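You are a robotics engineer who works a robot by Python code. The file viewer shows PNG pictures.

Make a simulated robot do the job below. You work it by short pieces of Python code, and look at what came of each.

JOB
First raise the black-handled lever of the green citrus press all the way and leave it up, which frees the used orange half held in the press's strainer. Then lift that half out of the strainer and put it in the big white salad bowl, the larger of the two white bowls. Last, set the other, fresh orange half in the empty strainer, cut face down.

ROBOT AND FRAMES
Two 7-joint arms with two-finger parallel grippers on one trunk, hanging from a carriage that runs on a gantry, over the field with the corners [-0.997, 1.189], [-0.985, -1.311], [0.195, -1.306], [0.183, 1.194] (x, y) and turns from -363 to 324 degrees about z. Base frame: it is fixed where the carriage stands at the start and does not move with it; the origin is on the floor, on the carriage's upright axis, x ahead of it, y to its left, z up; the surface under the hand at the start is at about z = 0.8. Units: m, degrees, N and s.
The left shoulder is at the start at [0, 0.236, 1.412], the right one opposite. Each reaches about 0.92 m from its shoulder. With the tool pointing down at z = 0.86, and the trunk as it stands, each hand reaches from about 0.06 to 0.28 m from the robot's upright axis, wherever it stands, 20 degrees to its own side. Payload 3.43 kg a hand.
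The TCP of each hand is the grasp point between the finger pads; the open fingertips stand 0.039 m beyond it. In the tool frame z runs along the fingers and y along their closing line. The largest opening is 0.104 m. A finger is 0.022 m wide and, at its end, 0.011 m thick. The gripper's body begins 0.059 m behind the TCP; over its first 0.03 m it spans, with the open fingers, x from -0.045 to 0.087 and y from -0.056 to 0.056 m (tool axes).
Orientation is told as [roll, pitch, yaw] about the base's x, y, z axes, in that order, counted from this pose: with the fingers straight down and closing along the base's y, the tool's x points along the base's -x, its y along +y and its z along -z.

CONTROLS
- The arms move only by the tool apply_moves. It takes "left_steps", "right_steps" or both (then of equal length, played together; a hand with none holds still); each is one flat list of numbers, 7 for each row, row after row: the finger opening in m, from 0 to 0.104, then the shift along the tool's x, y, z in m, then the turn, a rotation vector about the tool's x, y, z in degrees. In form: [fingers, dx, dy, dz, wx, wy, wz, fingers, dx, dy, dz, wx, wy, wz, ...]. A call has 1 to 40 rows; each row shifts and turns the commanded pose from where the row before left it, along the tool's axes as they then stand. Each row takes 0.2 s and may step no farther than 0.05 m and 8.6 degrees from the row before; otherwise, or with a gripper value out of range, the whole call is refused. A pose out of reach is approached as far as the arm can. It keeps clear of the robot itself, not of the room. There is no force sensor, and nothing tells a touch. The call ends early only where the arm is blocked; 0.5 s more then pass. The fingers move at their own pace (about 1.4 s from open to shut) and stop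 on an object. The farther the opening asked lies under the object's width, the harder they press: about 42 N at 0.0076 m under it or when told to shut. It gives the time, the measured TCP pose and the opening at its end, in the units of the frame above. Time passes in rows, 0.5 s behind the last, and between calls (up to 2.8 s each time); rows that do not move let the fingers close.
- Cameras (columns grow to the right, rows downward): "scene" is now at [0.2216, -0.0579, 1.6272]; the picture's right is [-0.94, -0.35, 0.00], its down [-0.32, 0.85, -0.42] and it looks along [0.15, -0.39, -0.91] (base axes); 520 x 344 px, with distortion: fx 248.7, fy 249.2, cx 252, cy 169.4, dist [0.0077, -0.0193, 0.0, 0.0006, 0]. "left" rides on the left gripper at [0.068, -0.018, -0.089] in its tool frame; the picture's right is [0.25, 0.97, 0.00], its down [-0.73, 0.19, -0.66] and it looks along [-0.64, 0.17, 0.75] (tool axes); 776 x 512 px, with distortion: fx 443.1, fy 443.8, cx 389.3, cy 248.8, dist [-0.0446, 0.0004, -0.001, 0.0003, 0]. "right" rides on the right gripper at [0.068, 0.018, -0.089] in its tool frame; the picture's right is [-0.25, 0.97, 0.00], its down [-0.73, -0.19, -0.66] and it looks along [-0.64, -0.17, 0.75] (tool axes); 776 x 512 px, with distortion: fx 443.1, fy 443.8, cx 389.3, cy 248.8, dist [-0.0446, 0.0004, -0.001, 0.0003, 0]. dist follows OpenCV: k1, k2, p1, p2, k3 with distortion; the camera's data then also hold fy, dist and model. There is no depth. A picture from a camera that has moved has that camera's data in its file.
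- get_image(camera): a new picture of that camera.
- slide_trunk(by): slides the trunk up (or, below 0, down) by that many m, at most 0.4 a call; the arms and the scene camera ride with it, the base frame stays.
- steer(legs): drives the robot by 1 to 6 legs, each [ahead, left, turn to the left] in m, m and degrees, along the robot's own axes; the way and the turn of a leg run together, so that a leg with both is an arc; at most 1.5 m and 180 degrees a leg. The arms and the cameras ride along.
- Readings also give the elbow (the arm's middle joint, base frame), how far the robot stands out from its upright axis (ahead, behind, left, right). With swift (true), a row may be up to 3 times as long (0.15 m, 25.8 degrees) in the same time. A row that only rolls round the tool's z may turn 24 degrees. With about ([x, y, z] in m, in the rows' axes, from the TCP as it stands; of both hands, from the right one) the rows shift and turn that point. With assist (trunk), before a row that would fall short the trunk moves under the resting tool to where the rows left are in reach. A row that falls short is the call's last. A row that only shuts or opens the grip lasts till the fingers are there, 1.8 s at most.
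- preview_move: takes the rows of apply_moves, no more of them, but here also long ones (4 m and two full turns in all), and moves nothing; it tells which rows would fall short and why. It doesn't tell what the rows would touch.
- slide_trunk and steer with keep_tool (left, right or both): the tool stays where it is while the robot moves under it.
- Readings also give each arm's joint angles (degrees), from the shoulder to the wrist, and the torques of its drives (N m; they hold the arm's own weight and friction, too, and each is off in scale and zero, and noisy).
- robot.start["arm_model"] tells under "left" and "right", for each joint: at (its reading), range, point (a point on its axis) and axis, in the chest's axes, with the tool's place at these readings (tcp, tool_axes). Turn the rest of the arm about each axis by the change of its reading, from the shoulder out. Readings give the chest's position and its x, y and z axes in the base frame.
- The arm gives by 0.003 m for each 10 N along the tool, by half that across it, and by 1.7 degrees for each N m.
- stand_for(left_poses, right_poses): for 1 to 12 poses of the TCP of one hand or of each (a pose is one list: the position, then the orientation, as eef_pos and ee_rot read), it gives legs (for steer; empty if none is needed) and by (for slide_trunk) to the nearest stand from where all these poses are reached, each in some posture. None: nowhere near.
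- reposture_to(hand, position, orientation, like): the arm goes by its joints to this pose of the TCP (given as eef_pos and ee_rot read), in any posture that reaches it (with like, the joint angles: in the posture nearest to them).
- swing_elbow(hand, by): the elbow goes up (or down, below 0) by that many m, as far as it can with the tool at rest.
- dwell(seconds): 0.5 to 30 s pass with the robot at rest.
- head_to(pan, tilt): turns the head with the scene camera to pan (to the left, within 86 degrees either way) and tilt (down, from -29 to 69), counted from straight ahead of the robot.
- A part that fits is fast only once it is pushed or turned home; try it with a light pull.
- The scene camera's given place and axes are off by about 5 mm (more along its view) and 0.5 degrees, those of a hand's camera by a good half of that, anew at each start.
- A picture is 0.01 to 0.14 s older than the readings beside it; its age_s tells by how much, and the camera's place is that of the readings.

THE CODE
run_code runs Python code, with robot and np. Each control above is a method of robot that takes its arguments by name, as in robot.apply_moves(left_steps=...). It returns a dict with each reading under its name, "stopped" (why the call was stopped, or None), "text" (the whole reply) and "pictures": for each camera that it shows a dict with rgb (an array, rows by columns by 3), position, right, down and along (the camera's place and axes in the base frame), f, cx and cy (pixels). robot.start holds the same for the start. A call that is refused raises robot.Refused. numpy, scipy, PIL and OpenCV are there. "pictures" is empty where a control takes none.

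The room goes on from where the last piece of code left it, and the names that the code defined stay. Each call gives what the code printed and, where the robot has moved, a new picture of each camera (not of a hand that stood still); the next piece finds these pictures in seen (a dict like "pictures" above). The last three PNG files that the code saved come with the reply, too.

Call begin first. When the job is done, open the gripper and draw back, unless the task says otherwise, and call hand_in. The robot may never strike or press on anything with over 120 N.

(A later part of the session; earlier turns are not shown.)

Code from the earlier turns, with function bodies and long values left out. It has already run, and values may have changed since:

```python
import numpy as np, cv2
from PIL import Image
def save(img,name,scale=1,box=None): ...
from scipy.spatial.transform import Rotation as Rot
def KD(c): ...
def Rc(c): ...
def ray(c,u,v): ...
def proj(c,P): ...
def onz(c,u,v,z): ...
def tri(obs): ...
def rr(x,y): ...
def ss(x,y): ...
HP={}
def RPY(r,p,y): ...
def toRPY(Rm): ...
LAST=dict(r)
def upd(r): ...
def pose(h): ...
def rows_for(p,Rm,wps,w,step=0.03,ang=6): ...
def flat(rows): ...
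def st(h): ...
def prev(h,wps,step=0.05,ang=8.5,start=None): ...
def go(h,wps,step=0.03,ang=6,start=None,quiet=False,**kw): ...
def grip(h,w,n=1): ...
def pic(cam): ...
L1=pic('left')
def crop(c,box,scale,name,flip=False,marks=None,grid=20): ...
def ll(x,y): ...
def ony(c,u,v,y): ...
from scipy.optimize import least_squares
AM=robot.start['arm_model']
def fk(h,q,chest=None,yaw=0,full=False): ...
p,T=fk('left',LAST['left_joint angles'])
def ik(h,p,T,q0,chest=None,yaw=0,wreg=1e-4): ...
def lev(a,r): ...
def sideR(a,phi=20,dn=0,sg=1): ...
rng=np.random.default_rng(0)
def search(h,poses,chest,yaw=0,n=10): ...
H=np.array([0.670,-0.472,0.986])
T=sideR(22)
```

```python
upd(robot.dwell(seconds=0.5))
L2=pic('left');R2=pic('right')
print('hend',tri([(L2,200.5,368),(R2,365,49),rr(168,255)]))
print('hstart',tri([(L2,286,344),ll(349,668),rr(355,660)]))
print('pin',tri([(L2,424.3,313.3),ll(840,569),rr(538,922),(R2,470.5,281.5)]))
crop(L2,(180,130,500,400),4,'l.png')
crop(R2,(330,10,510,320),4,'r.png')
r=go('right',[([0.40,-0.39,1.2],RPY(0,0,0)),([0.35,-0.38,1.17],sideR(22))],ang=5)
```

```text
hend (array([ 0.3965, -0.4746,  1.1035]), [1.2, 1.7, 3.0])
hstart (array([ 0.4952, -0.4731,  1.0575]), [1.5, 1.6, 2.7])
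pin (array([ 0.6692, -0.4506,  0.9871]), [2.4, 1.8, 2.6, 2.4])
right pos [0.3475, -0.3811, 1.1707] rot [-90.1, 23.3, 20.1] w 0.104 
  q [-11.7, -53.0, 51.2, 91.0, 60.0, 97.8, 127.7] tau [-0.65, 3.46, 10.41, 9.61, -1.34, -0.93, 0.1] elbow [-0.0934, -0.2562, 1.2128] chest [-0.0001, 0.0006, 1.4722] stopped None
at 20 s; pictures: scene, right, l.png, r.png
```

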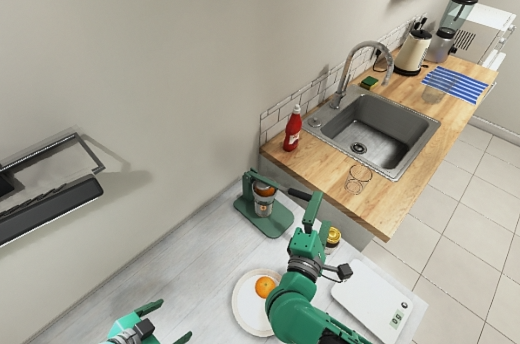

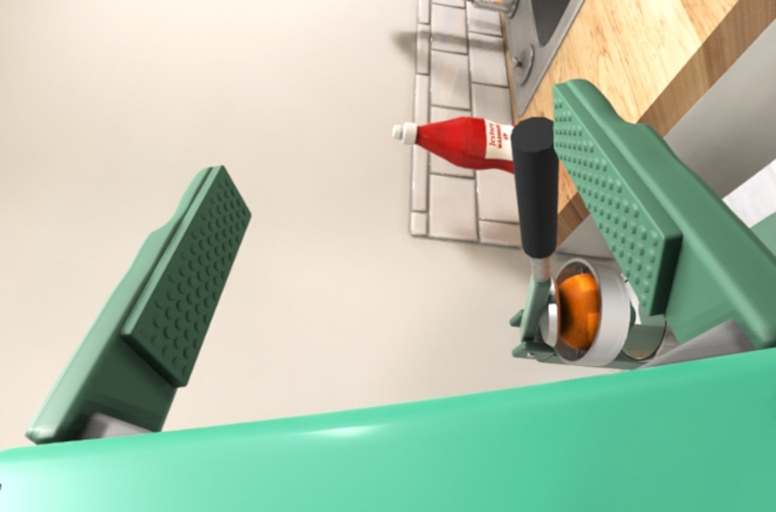

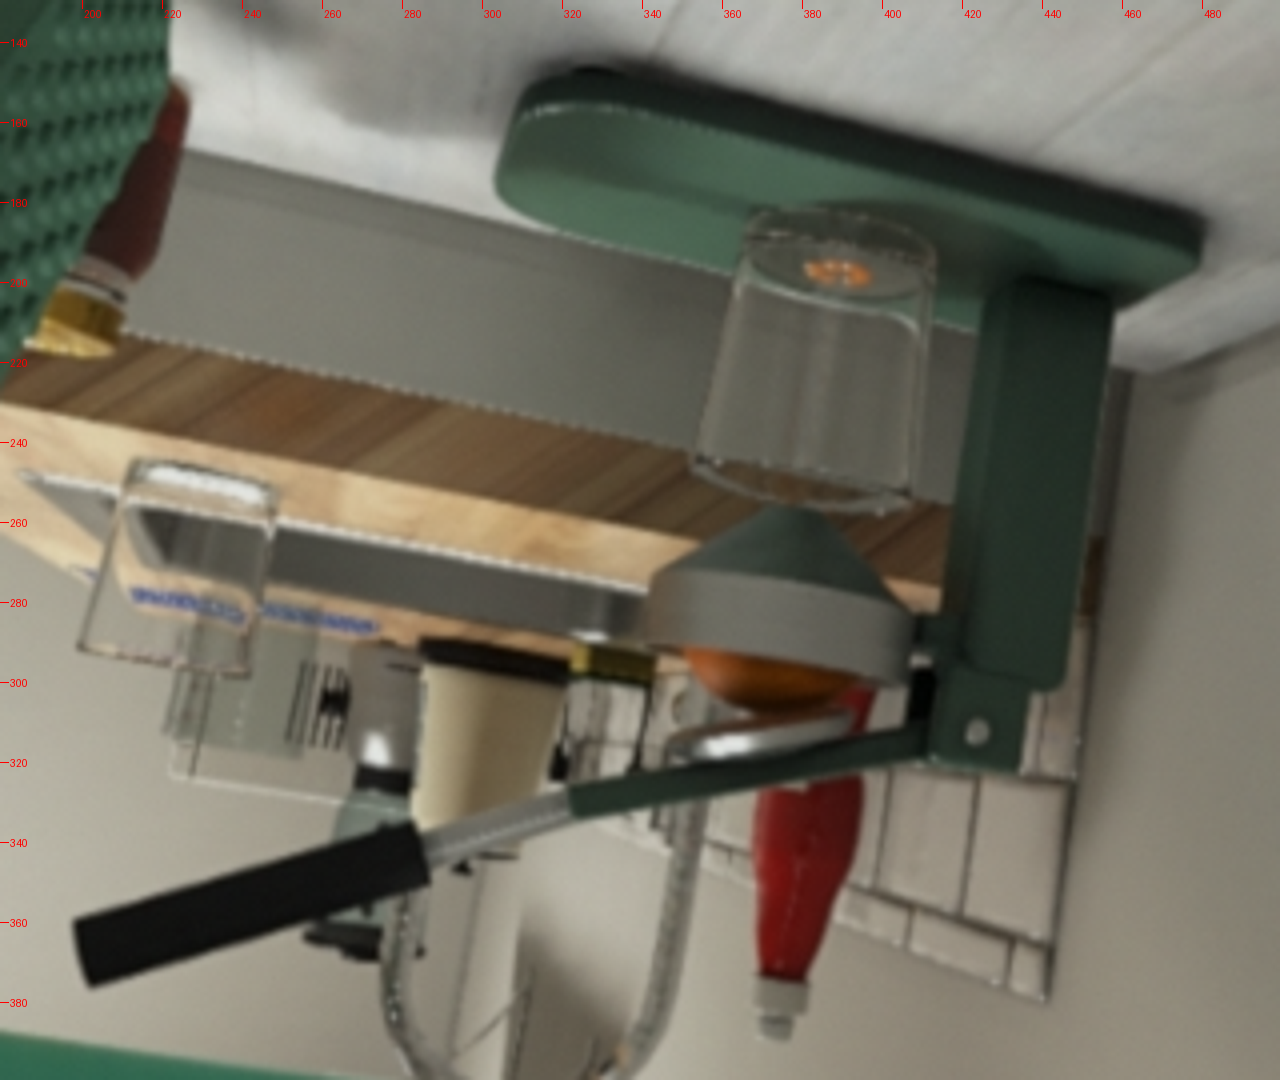

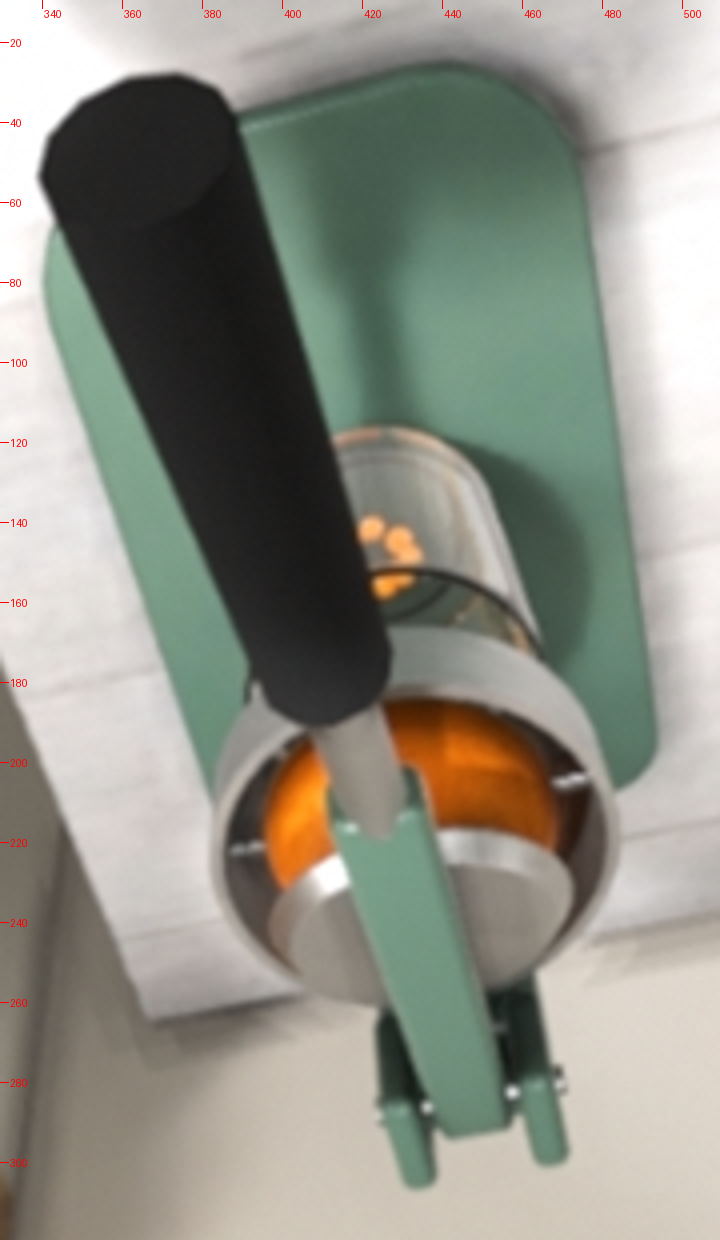

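```python
def onx(c,u,v,x):
    o,d=ray(c,u,v); return o+d*(x-o[0])/d[0]
print('lamp',onx(HP[(0,55)],720/2.5,113/2.5,0.79),tri([(HP[(0,55)],720/2.5,210/2.5),(HP[(-35,40)],320/2.5,468/2.5)]))
R3=pic('right')
print('hend',tri([(L2,200.5,368),(R2,365,49),rr(168,255),(R3,533,134)]))
H=np.array([0.6692,-0.4735,0.987])
upd(robot.steer(legs=[[0.10,0,0]])); st('right'); st('left')
RG=0.235
T=sideR(24.5); pg=lev(22.7,RG)
def arcR(a): return sideR(a+1.8)
wps=[(pg-0.085*T[:,2],T),(pg,T)]+[(lev(a,RG),arcR(a)) for a in range(30,116,7)]
prev('right',wps)
```

```text
lamp [ 0.79   -0.0755  1.3583] (array([ 0.5803, -0.0515,  1.4156]), [0.0, 0.0])
hend (array([ 0.3969, -0.4741,  1.1013]), [2.3, 2.3, 2.7, 6.1])
right pos [0.4469, -0.3797, 1.171] rot [-90.0, 23.3, 20.1] w 0.104 
  q [-11.7, -53.0, 51.2, 91.0, 60.0, 97.9, 127.7] tau [-0.82, 3.64, 11.08, 9.6, -1.42, -0.85, 0.17] elbow [0.0075, -0.2546, 1.2143] chest [0.1001, -0.0003, 1.4735] stopped None
left pos [0.5797, 0.02, 0.9916] rot [0.2, -39.7, -85.0] w 0.1042 
  q [-9.5, 4.0, 13.1, 76.8, 69.5, -100.6, -45.1] tau [-0.16, 20.27, 12.18, 10.08, 0.74, 0.34, -0.13] elbow [0.1958, 0.221, 1.1661] chest [0.1001, -0.0003, 1.4735] stopped None
17 rows: every row is in reach
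at 21 s; pictures: scene, right, left
```

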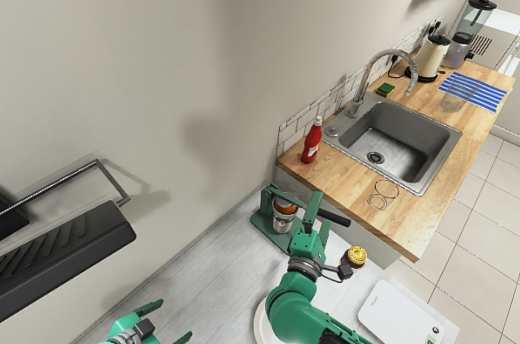

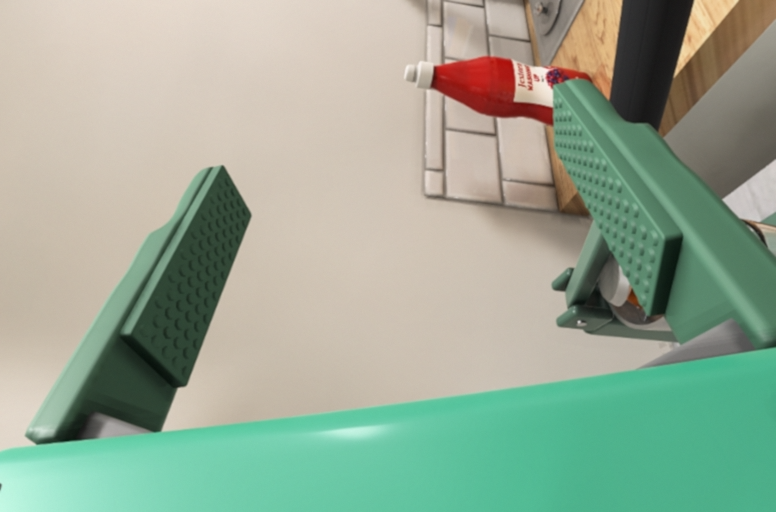

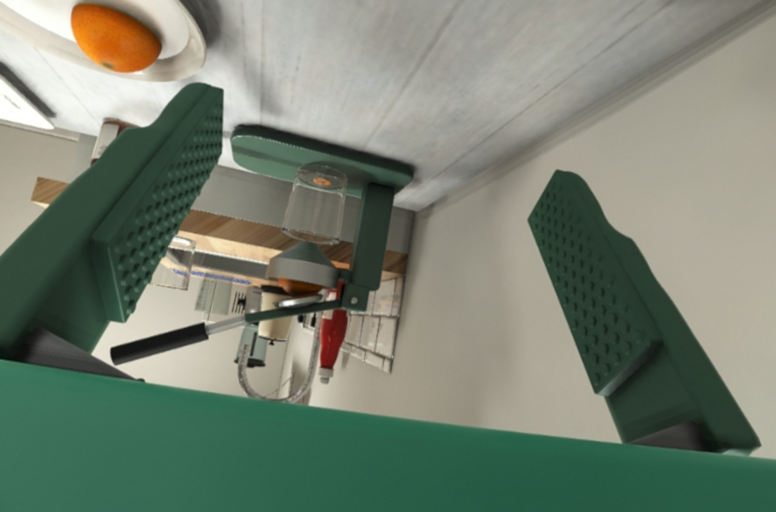

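```python
r=go('left',[([0.60,0.0,0.97],RPY(0,-55,-80))])
r=go('right',[(pg-0.085*T[:,2],T,0.07),(pg,T)],step=0.015)
Lref=pic('left');Rg=pic('right')
crop(Rg,(150,0,650,400),2,'r.png',marks=[lev(22.05,0.188),lev(22.7,RG),lev(23.1,0.2965)])
```

```text
left pos [0.5999, -0.0005, 0.968] rot [0.1, -55.1, -80.0] w 0.1042 
  q [-7.6, 7.9, 7.5, 68.8, 80.1, -85.7, -59.8] tau [-0.35, 20.21, 12.2, 10.25, 0.92, 0.4, -0.08] elbow [0.2022, 0.2236, 1.1656] chest [0.1003, -0.0003, 1.4735] stopped None
right pos [0.4539, -0.4753, 1.0782] rot [-89.7, 25.8, 20.2] w 0.07 
  q [7.7, -43.5, 42.0, 79.6, 63.4, 74.0, 146.8] tau [-0.86, 4.65, 11.27, 9.65, -1.22, -0.42, 0.11] elbow [0.0242, -0.2242, 1.1892] chest [0.1003, -0.0003, 1.4735] stopped None
at 26 s; pictures: scene, right, left, r.png
```

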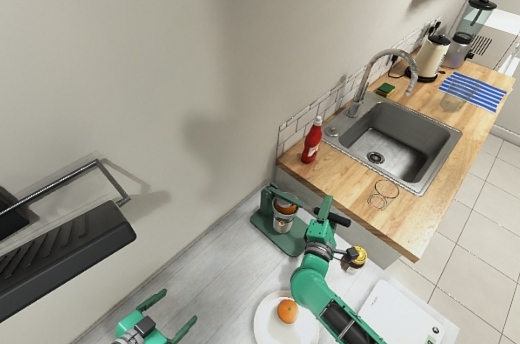

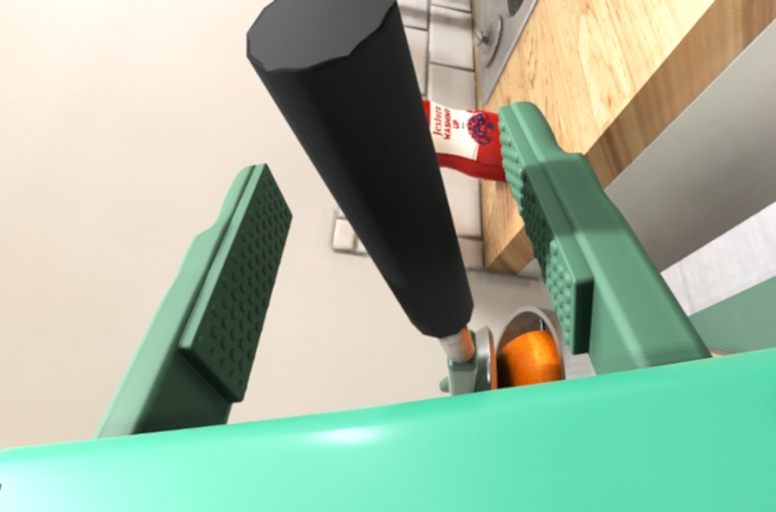

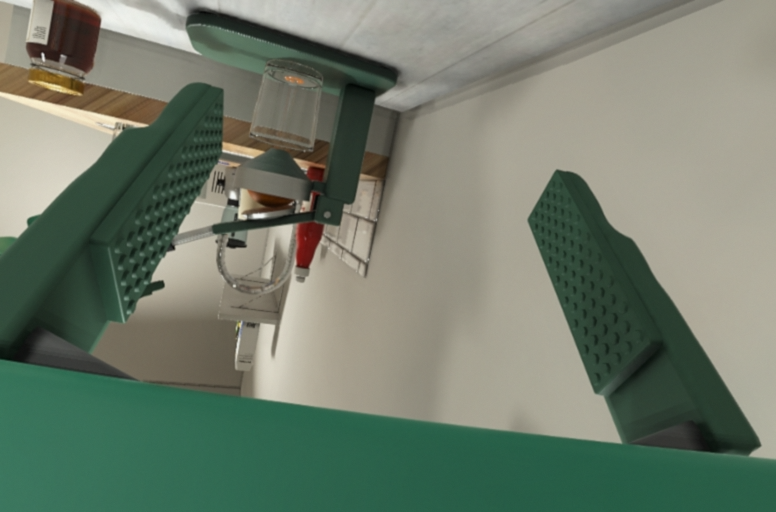

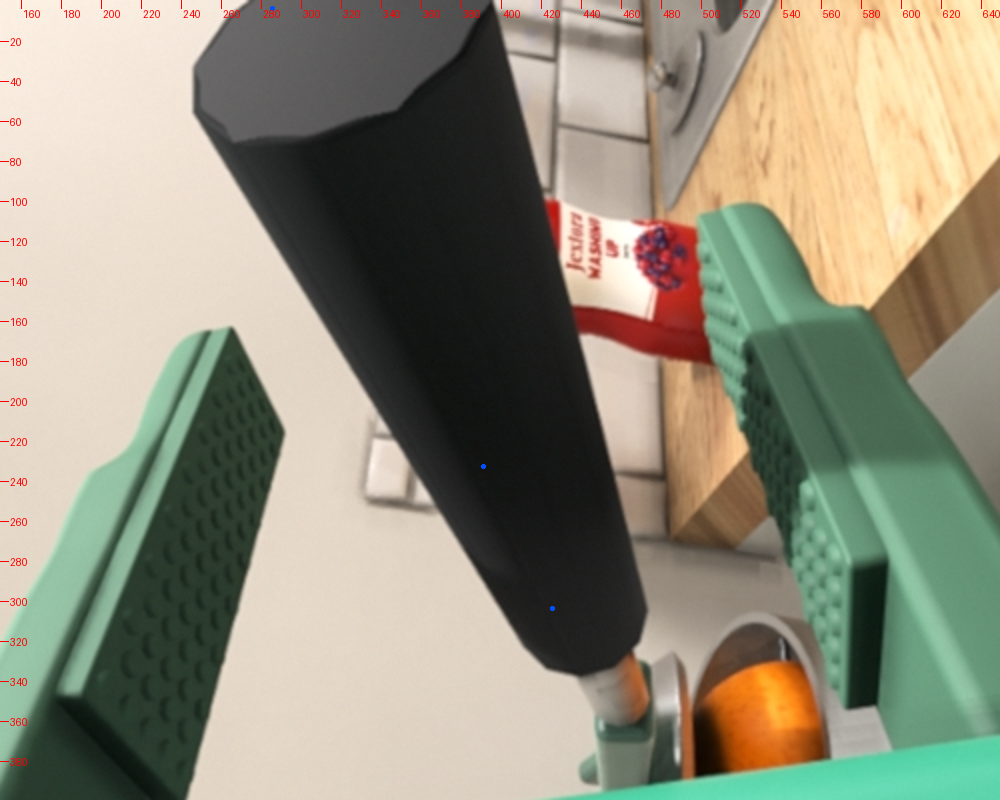

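```python
grip('right',0.034,3)
r=go('right',[(lev(a,RG),arcR(a)) for a in np.arange(24,61,2)],step=0.02)
La=pic('left')
crop(La,(160,0,440,400),3,'l.png',flip=True,grid=0,marks=[lev(60,x) for x in (0,0.1,0.188,RG,0.2965)])
```

```text
right pos [0.4537, -0.4754, 1.0781] rot [-89.7, 25.8, 20.2] w 0.0339 
  q [7.7, -43.5, 42.0, 79.6, 63.4, 73.9, 146.8] tau [-0.95, 4.84, 11.06, 9.71, -1.38, -0.56, 0.07] elbow [0.0242, -0.2242, 1.1892] chest [0.1003, -0.0003, 1.4735] stopped None
right pos [0.5506, -0.4724, 1.1912] rot [-91.0, 63.3, 19.0] w 0.0339 
  q [5.2, -34.2, 55.0, 73.1, 69.8, 76.7, 91.1] tau [-0.52, 9.36, 14.14, 10.19, -1.28, -1.08, 0.18] elbow [0.1034, -0.2362, 1.2042] chest [0.1002, -0.0003, 1.4736] stopped None
at 32 s; pictures: scene, right, l.png
```

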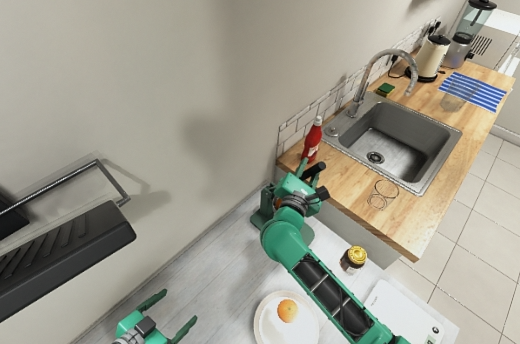

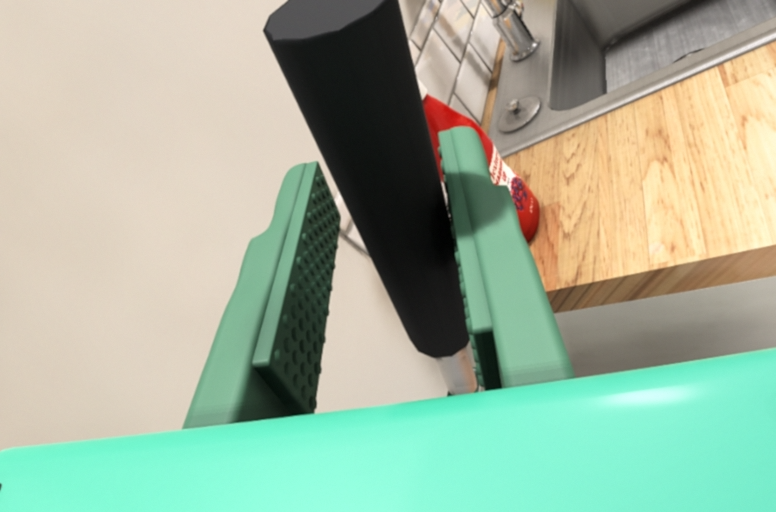

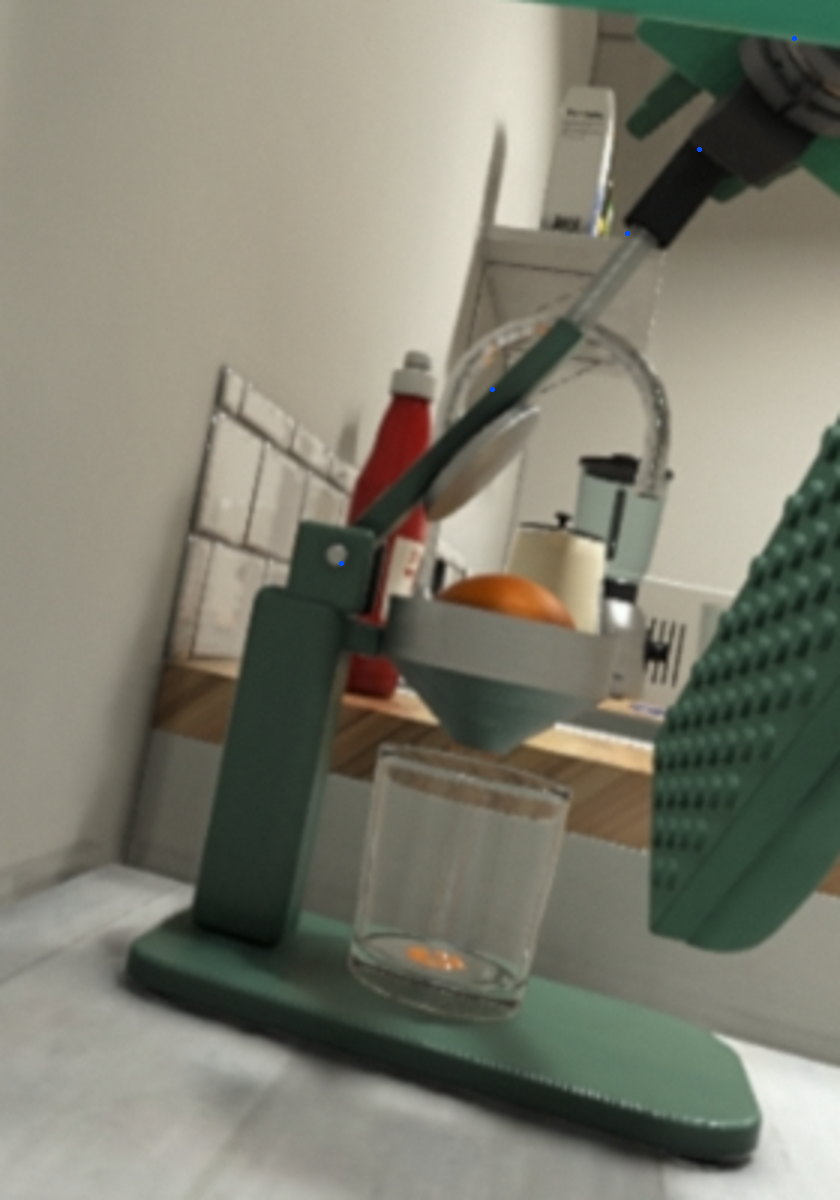

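```python
def shift(a,b,box):
    g=lambda c: cv2.GaussianBlur(cv2.cvtColor(c['rgb'],cv2.COLOR_RGB2GRAY).astype(np.float32),(0,0),0.8)
    x0,y0,x1,y1=box; A=g(a)[y0:y1,x0:x1]; B=g(b)
    M=np.array([[1,0,x0],[0,1,y0]],np.float32)
    cc,M=cv2.findTransformECC(A,B,M,cv2.MOTION_TRANSLATION,(3,60,1e-6),None,1)
    return np.round([M[0,2]-x0,M[1,2]-y0,cc],2)
def chk(c): return 'col',shift(Lref,c,(325,150,362,208)),'base',shift(Lref,c,(180,2,260,50)),'bg',shift(Lref,c,(20,20,110,100))
print(chk(La))
cur=60; strip=[]
def arc_to(a1):
    global cur
    n=max(1,int(np.ceil(abs(a1-cur)/2)))
    r=go('right',[(lev(a,RG),arcR(a)) for a in np.linspace(cur,a1,n+1)[1:]],step=0.02,quiet=True); cur=a1
    c=pic('left'); print(a1,LAST['right_eef_pos'],LAST['right_joint torques'],LAST['stopped'],chk(c)); return c,pic('right')
for a in (78,86,90):
    c,cr=arc_to(a); strip.append(cr['rgb'][0:420,180:600])
    if abs(shift(Lref,c,(325,150,362,208))[0])>0.7: break
Image.fromarray(np.hstack(strip)).save('r.png')
crop(c,(160,0,440,400),3,'l.png',flip=True,grid=0,marks=[lev(90,x) for x in (0,0.1,0.188,RG,0.2965)])
```

```text
('col', array([0.4 , 0.36, 1.  ]), 'base', array([2.43, 0.53, 0.85]), 'bg', array([0.54, 0.36, 1.  ]))
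78 [0.622, -0.4721, 1.2159] [-1.5, 12.63, 15.53, 9.92, -1.1, -1.1, 0.2] None ('col', array([0.43, 0.29, 1.  ]), 'base', array([1.51, 0.67, 0.96]), 'bg', array([0.41, 0.23, 1.  ]))
86 [0.6525, -0.4735, 1.2224] [-0.99, 14.86, 16.14, 10.26, -1.31, -1.04, 0.11] None ('col', array([0.51, 0.48, 1.  ]), 'base', array([1.73, 0.85, 0.96]), 'bg', array([0.68, 0.36, 1.  ]))
90 [0.6687, -0.4745, 1.222] [-1.19, 15.26, 16.09, 10.18, -1.23, -0.74, 0.04] None ('col', array([0.22, 0.32, 1.  ]), 'base', array([1.31, 0.63, 0.96]), 'bg', array([0.31, 0.21, 1.  ]))
at 37 s; pictures: scene, right, r.png, l.png
```

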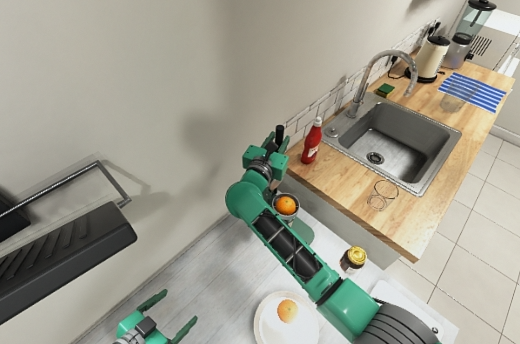

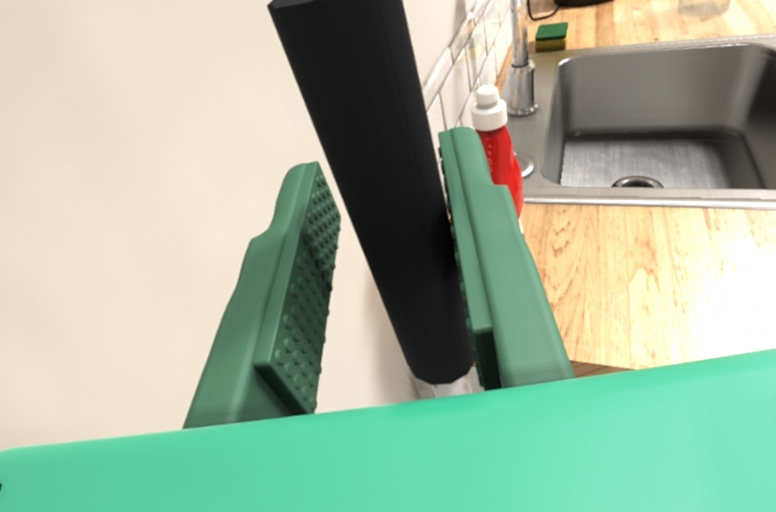

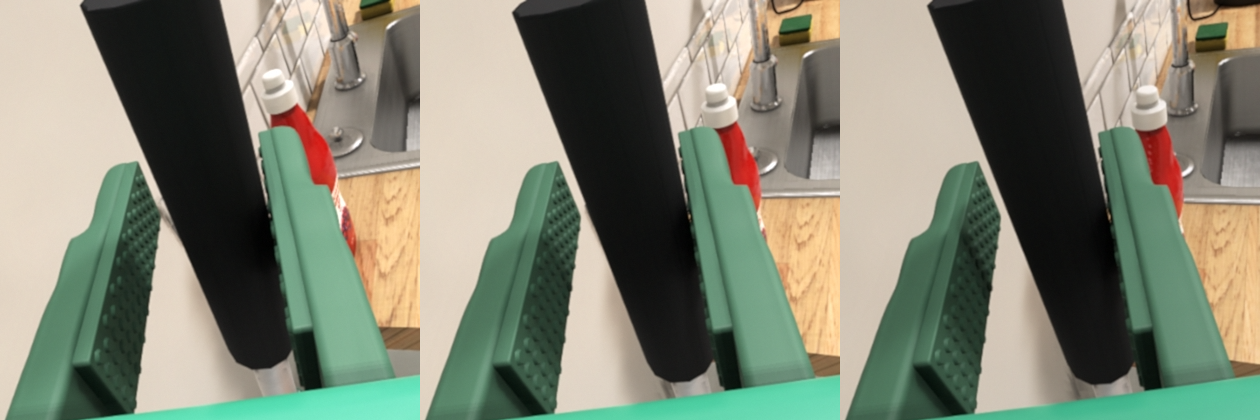

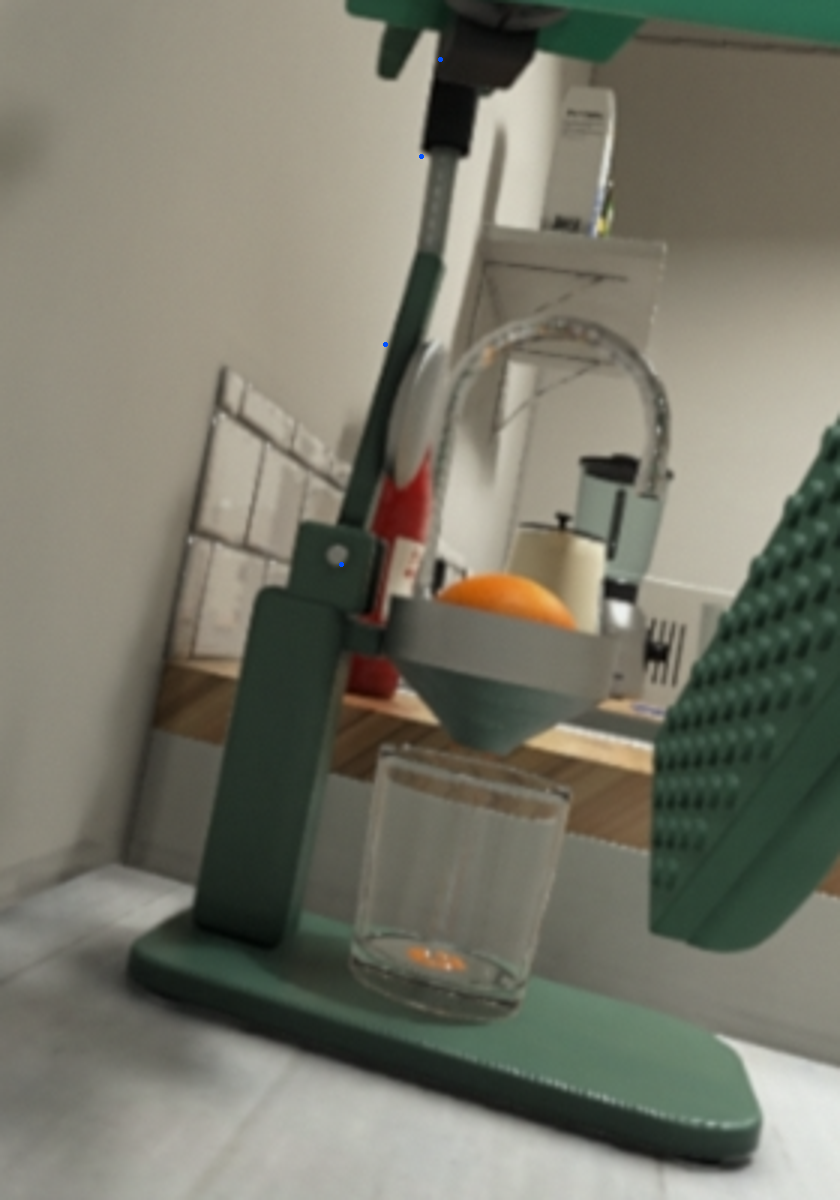

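```python
print('tile corner',tri([(L2,441,379),ll(897,815),(Lref,365,276),(R3,410,235),(R2,322,405)][:4]))
def hpos(cr,v=200):
    g=cr['rgb'][v-3:v+4,300:470].astype(float).mean(0); m=(g.max(1)<62)&(abs(g[:,1]-g[:,0])<10)
    i=np.where(m)[0]; return (300+i.min(),300+i.max()) if len(i) else None
def rel(c): return (shift(Lref,c,(325,150,362,208))-shift(Lref,c,(20,20,110,100)))[:2]
print(hpos(cr,100))
strip=[]
for a in (92,94,96,98,100):
    c,cr=arc_to(a); strip.append(cr['rgb'][0:420,230:530]); print('   rel',rel(c),hpos(cr,100))
    if np.abs(rel(c)).max()>0.5: break
Image.fromarray(np.hstack(strip)).save('r.png')
crop(c,(160,0,440,400),3,'l.png',flip=True,grid=0,marks=[lev(cur,x) for x in (0,0.1,0.188,RG,0.2965)])
```

```text
tile corner (array([ 0.7974, -0.6502,  1.0933]), [0.6, 1.8, 1.1, 2.2])
(np.int64(305), np.int64(422))
92 [0.6768, -0.4756, 1.2202] [-1.17, 15.62, 16.17, 10.21, -1.29, -0.79, 0.16] None ('col', array([0.3 , 0.35, 1.  ]), 'base', array([1.46, 0.75, 0.96]), 'bg', array([0.4 , 0.34, 1.  ]))
   rel [-0.1   0.01] (np.int64(307), np.int64(422))
94 [0.6837, -0.4727, 1.2218] [-0.5, 15.96, 15.93, 9.95, -1.31, -0.94, 0.17] None ('col', array([0.36, 0.32, 1.  ]), 'base', array([1.52, 0.77, 0.96]), 'bg', array([0.46, 0.33, 1.  ]))
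   rel [-0.1  -0.01] (np.int64(309), np.int64(420))
96 [0.6941, -0.473, 1.2187] [-0.58, 16.94, 16.61, 10.24, -1.25, -0.93, 0.08] None ('col', array([0.49, 0.5 , 1.  ]), 'base', array([1.66, 0.92, 0.96]), 'bg', array([0.66, 0.45, 1.  ]))
   rel [-0.17  0.05] (np.int64(305), np.int64(417))
98 [0.7033, -0.4734, 1.2239] [-1.07, 17.33, 16.35, 10.14, -1.23, -0.88, 0.06] None ('col', array([0.28, 0.34, 1.  ]), 'base', array([1.36, 0.69, 0.96]), 'bg', array([0.35, 0.29, 1.  ]))
   rel [-0.07  0.05] (np.int64(300), np.int64(396))
100 [0.7113, -0.4743, 1.2174] [-0.44, 18.31, 16.33, 9.56, -1.21, -0.73, 0.15] None ('col', array([0.22, 0.28, 1.  ]), 'base', array([1.22, 0.56, 0.96]), 'bg', array([0.3 , 0.22, 1.  ]))
   rel [-0.08  0.06] (np.int64(300), np.int64(367))
at 40 s; pictures: scene, right, r.png, l.png
```

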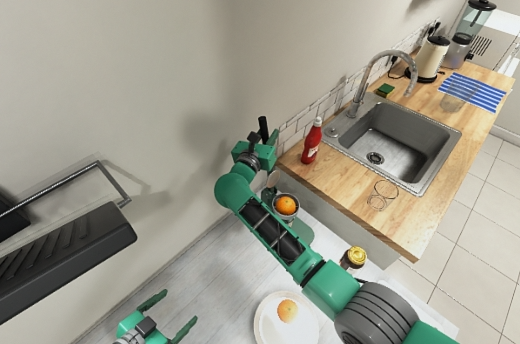

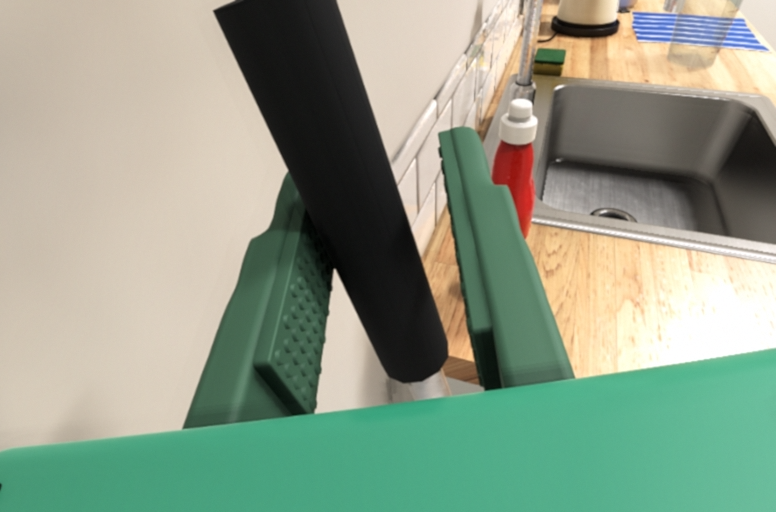

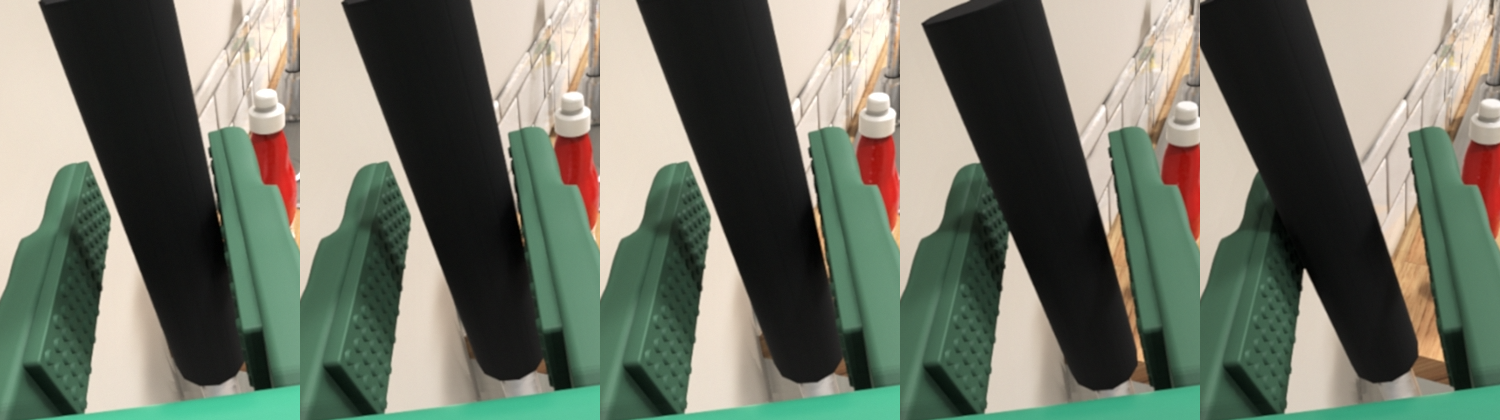

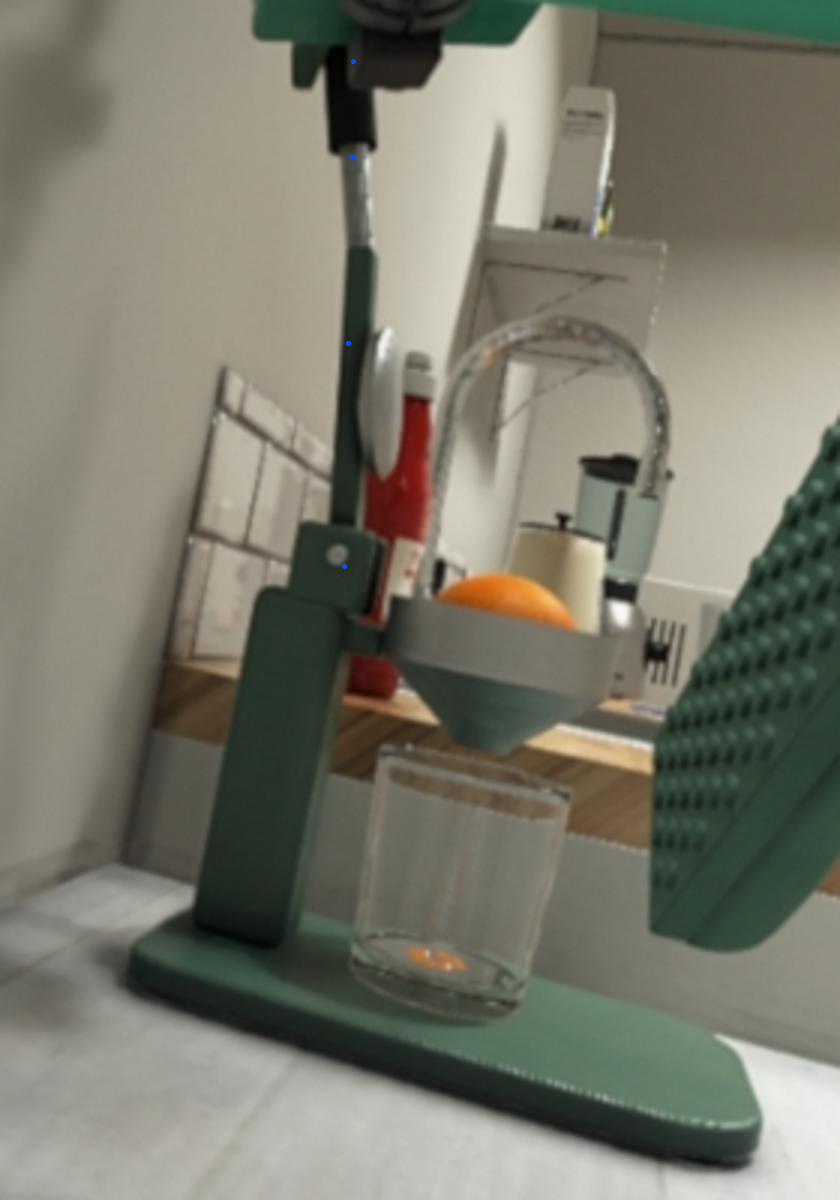

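```python
RG=0.218
def arcR(a): return sideR(min(a+1.8,103))
strip=[]
for a in (102,104,106,108):
    c,cr=arc_to(a); strip.append(cr['rgb'][0:420,200:530]); hp=hpos(cr,100); print('   rel',rel(c),hp)
    if np.abs(rel(c)).max()>0.5 or hp[1]>385: break
Image.fromarray(np.hstack(strip)).save('r.png')
crop(c,(160,0,440,400),3,'l.png',flip=True,grid=0,marks=[lev(cur,x) for x in (0,0.1,0.188,RG,0.2965)])
```

```text
102 [0.7143, -0.4736, 1.1986] [-0.14, 17.31, 16.24, 9.68, -1.15, -0.6, 0.14] None ('col', array([0.07, 0.26, 1.  ]), 'base', array([0.99, 0.44, 0.96]), 'bg', array([0.11, 0.15, 1.  ]))
   rel [-0.04  0.11] (np.int64(300), np.int64(365))
104 [0.7215, -0.4724, 1.2002] [-0.52, 18.66, 16.53, 9.66, -1.28, -0.65, 0.09] None ('col', array([0.37, 0.36, 1.  ]), 'base', array([1.5 , 0.75, 0.96]), 'bg', array([0.45, 0.27, 1.  ]))
   rel [-0.08  0.09] (np.int64(300), np.int64(363))
106 [0.7295, -0.4748, 1.1951] [-0.42, 18.95, 16.04, 9.07, -1.21, -0.46, 0.09] None ('col', array([0.22, 0.35, 1.  ]), 'base', array([1.3 , 0.58, 0.96]), 'bg', array([0.32, 0.19, 1.  ]))
   rel [-0.1   0.16] (np.int64(300), np.int64(359))
108 [0.7353, -0.4736, 1.1958] [-0.72, 19.26, 16.6, 9.51, -1.27, -0.68, 0.1] None ('col', array([0.26, 0.34, 1.  ]), 'base', array([1.35, 0.56, 0.96]), 'bg', array([0.35, 0.21, 1.  ]))
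   rel [-0.09  0.13] (np.int64(300), np.int64(371))
at 45 s; pictures: scene, right, r.png, l.png
```

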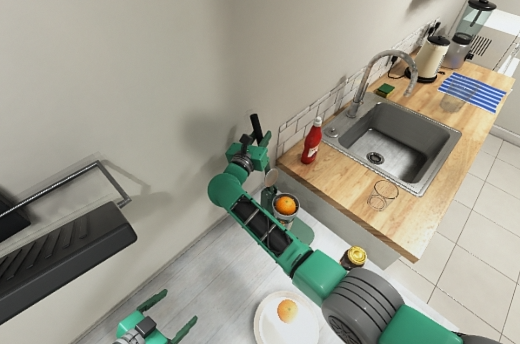

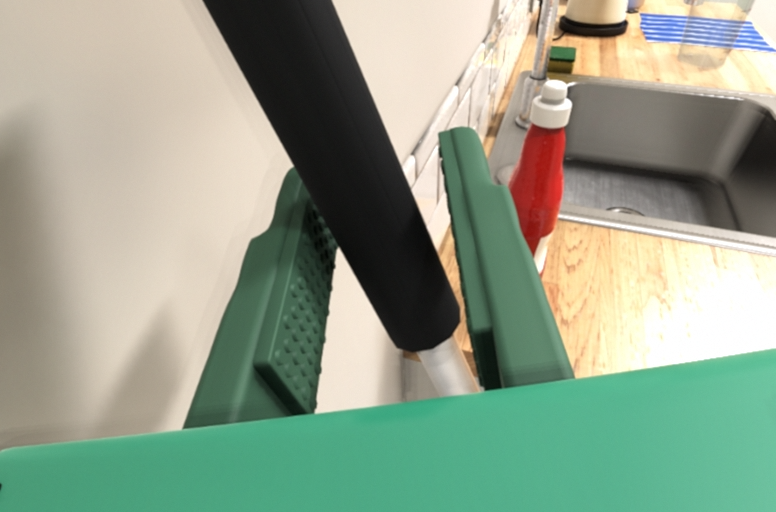

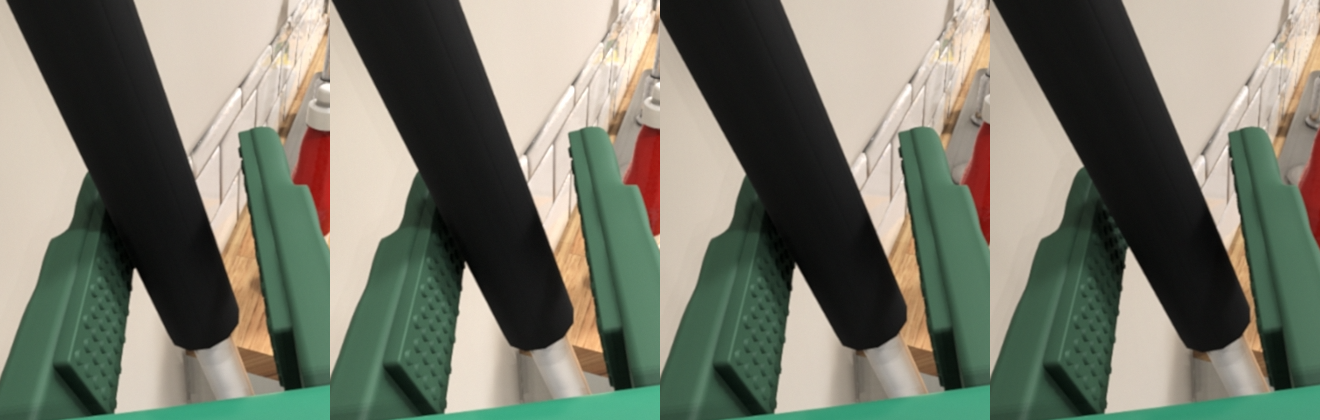

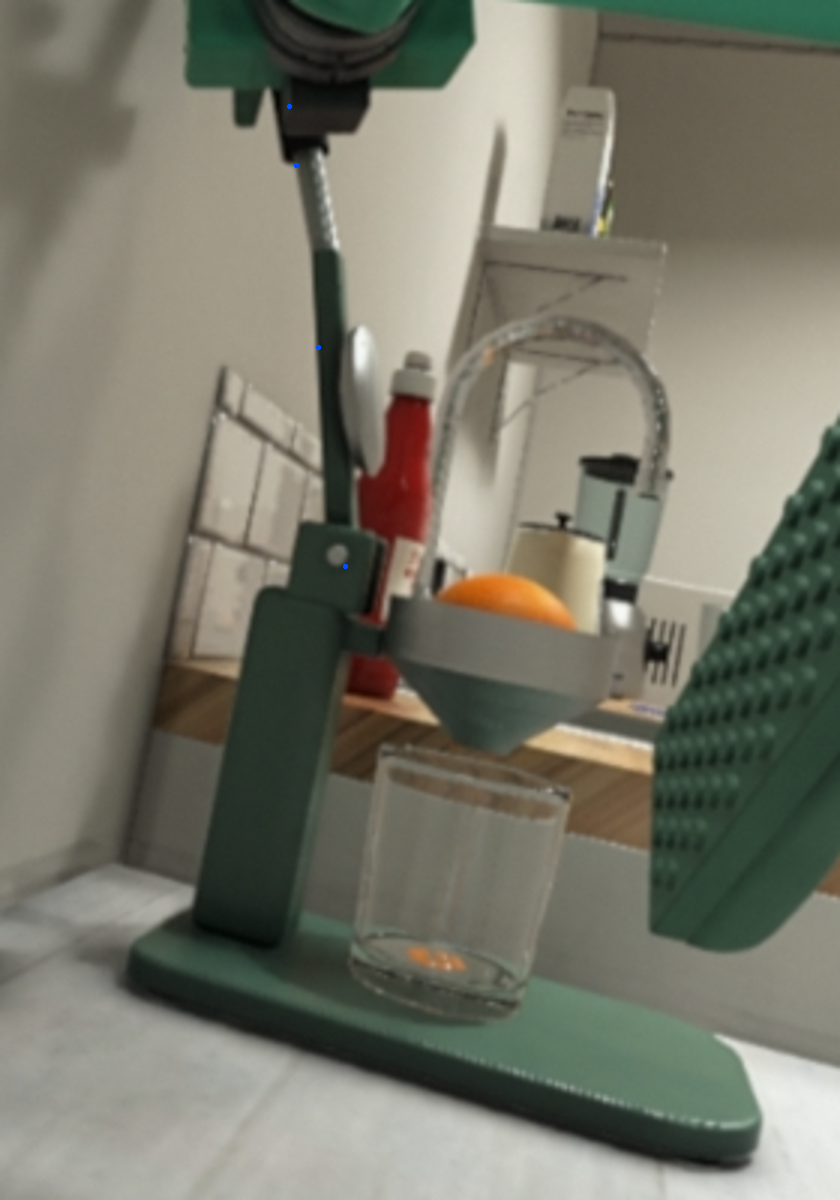

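```python
c108=c
grip('right',0.046,3); upd(robot.dwell(seconds=1.5))
c=pic('left'); cr=pic('right')
print('lever shift',shift(c108,c,(322,300,345,345)),'col',shift(c108,c,(325,150,362,208)),hpos(cr,100))
save(cr['rgb'],'r.png')
```

```text
right pos [0.7353, -0.4736, 1.1959] rot [90.3, 78.4, -159.8] w 0.0461 
  q [3.6, 13.1, 41.1, 32.6, 66.2, 78.7, 59.6] tau [-0.59, 19.59, 16.6, 9.83, -1.32, -0.68, 0.17] elbow [0.2892, -0.2479, 1.2532] chest [0.1005, -0.0006, 1.4762] stopped None
lever shift [ 0.02 -0.03  1.  ] col [0.06 0.02 1.  ] (np.int64(300), np.int64(369))
at 48 s; pictures: scene, right, r.png
```

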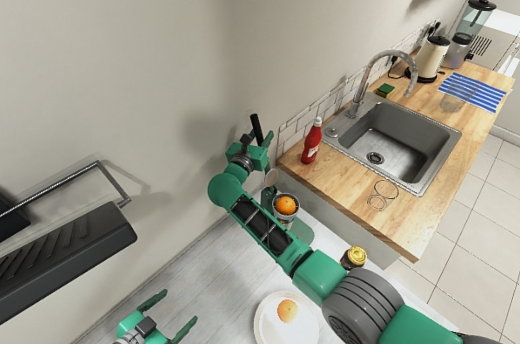

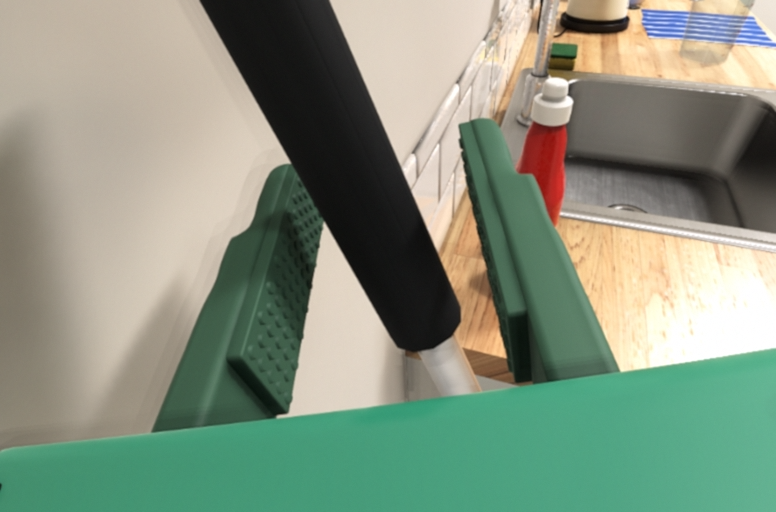

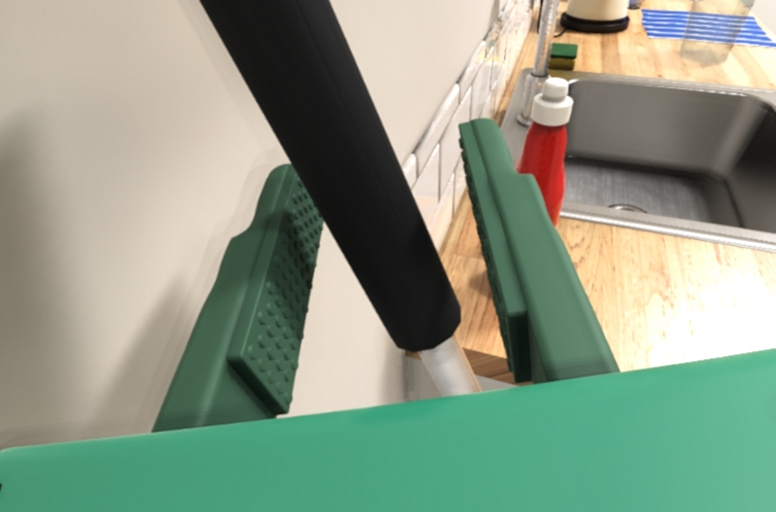

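```python
p,T=pose('right')
go('right',[(p-0.09*T[:,2],T)],step=0.012)
c=pic('left'); print('lever shift',shift(c108,c,(322,300,345,345)),'col',shift(c108,c,(325,150,362,208)))
Lup=c
prev('right',[([0.60,-0.38,1.17],sideR(80)),([0.55,-0.44,1.10],RPY(0,0,0)),([0.55,-0.472,1.08],RPY(0,0,0)),([0.602,-0.472,1.06],RPY(0,0,0)),([0.602,-0.472,1.0],RPY(0,0,0))])
crop(c,(160,0,440,400),3,'l.png',flip=True,grid=0)
```

```text
right pos [0.7036, -0.3894, 1.1939] rot [90.3, 78.4, -159.8] w 0.0461 
  q [-5.3, 3.3, 48.1, 36.7, 62.9, 89.9, 53.8] tau [-0.96, 17.48, 16.72, 9.74, -1.44, -0.71, 0.12] elbow [0.2572, -0.2213, 1.2464] chest [0.1005, -0.0006, 1.4767] stopped None
lever shift [-0.05  0.32  1.  ] col [-0.03  0.08  1.  ]
23 rows: every row is in reach
at 50 s; pictures: scene, right, l.png
```

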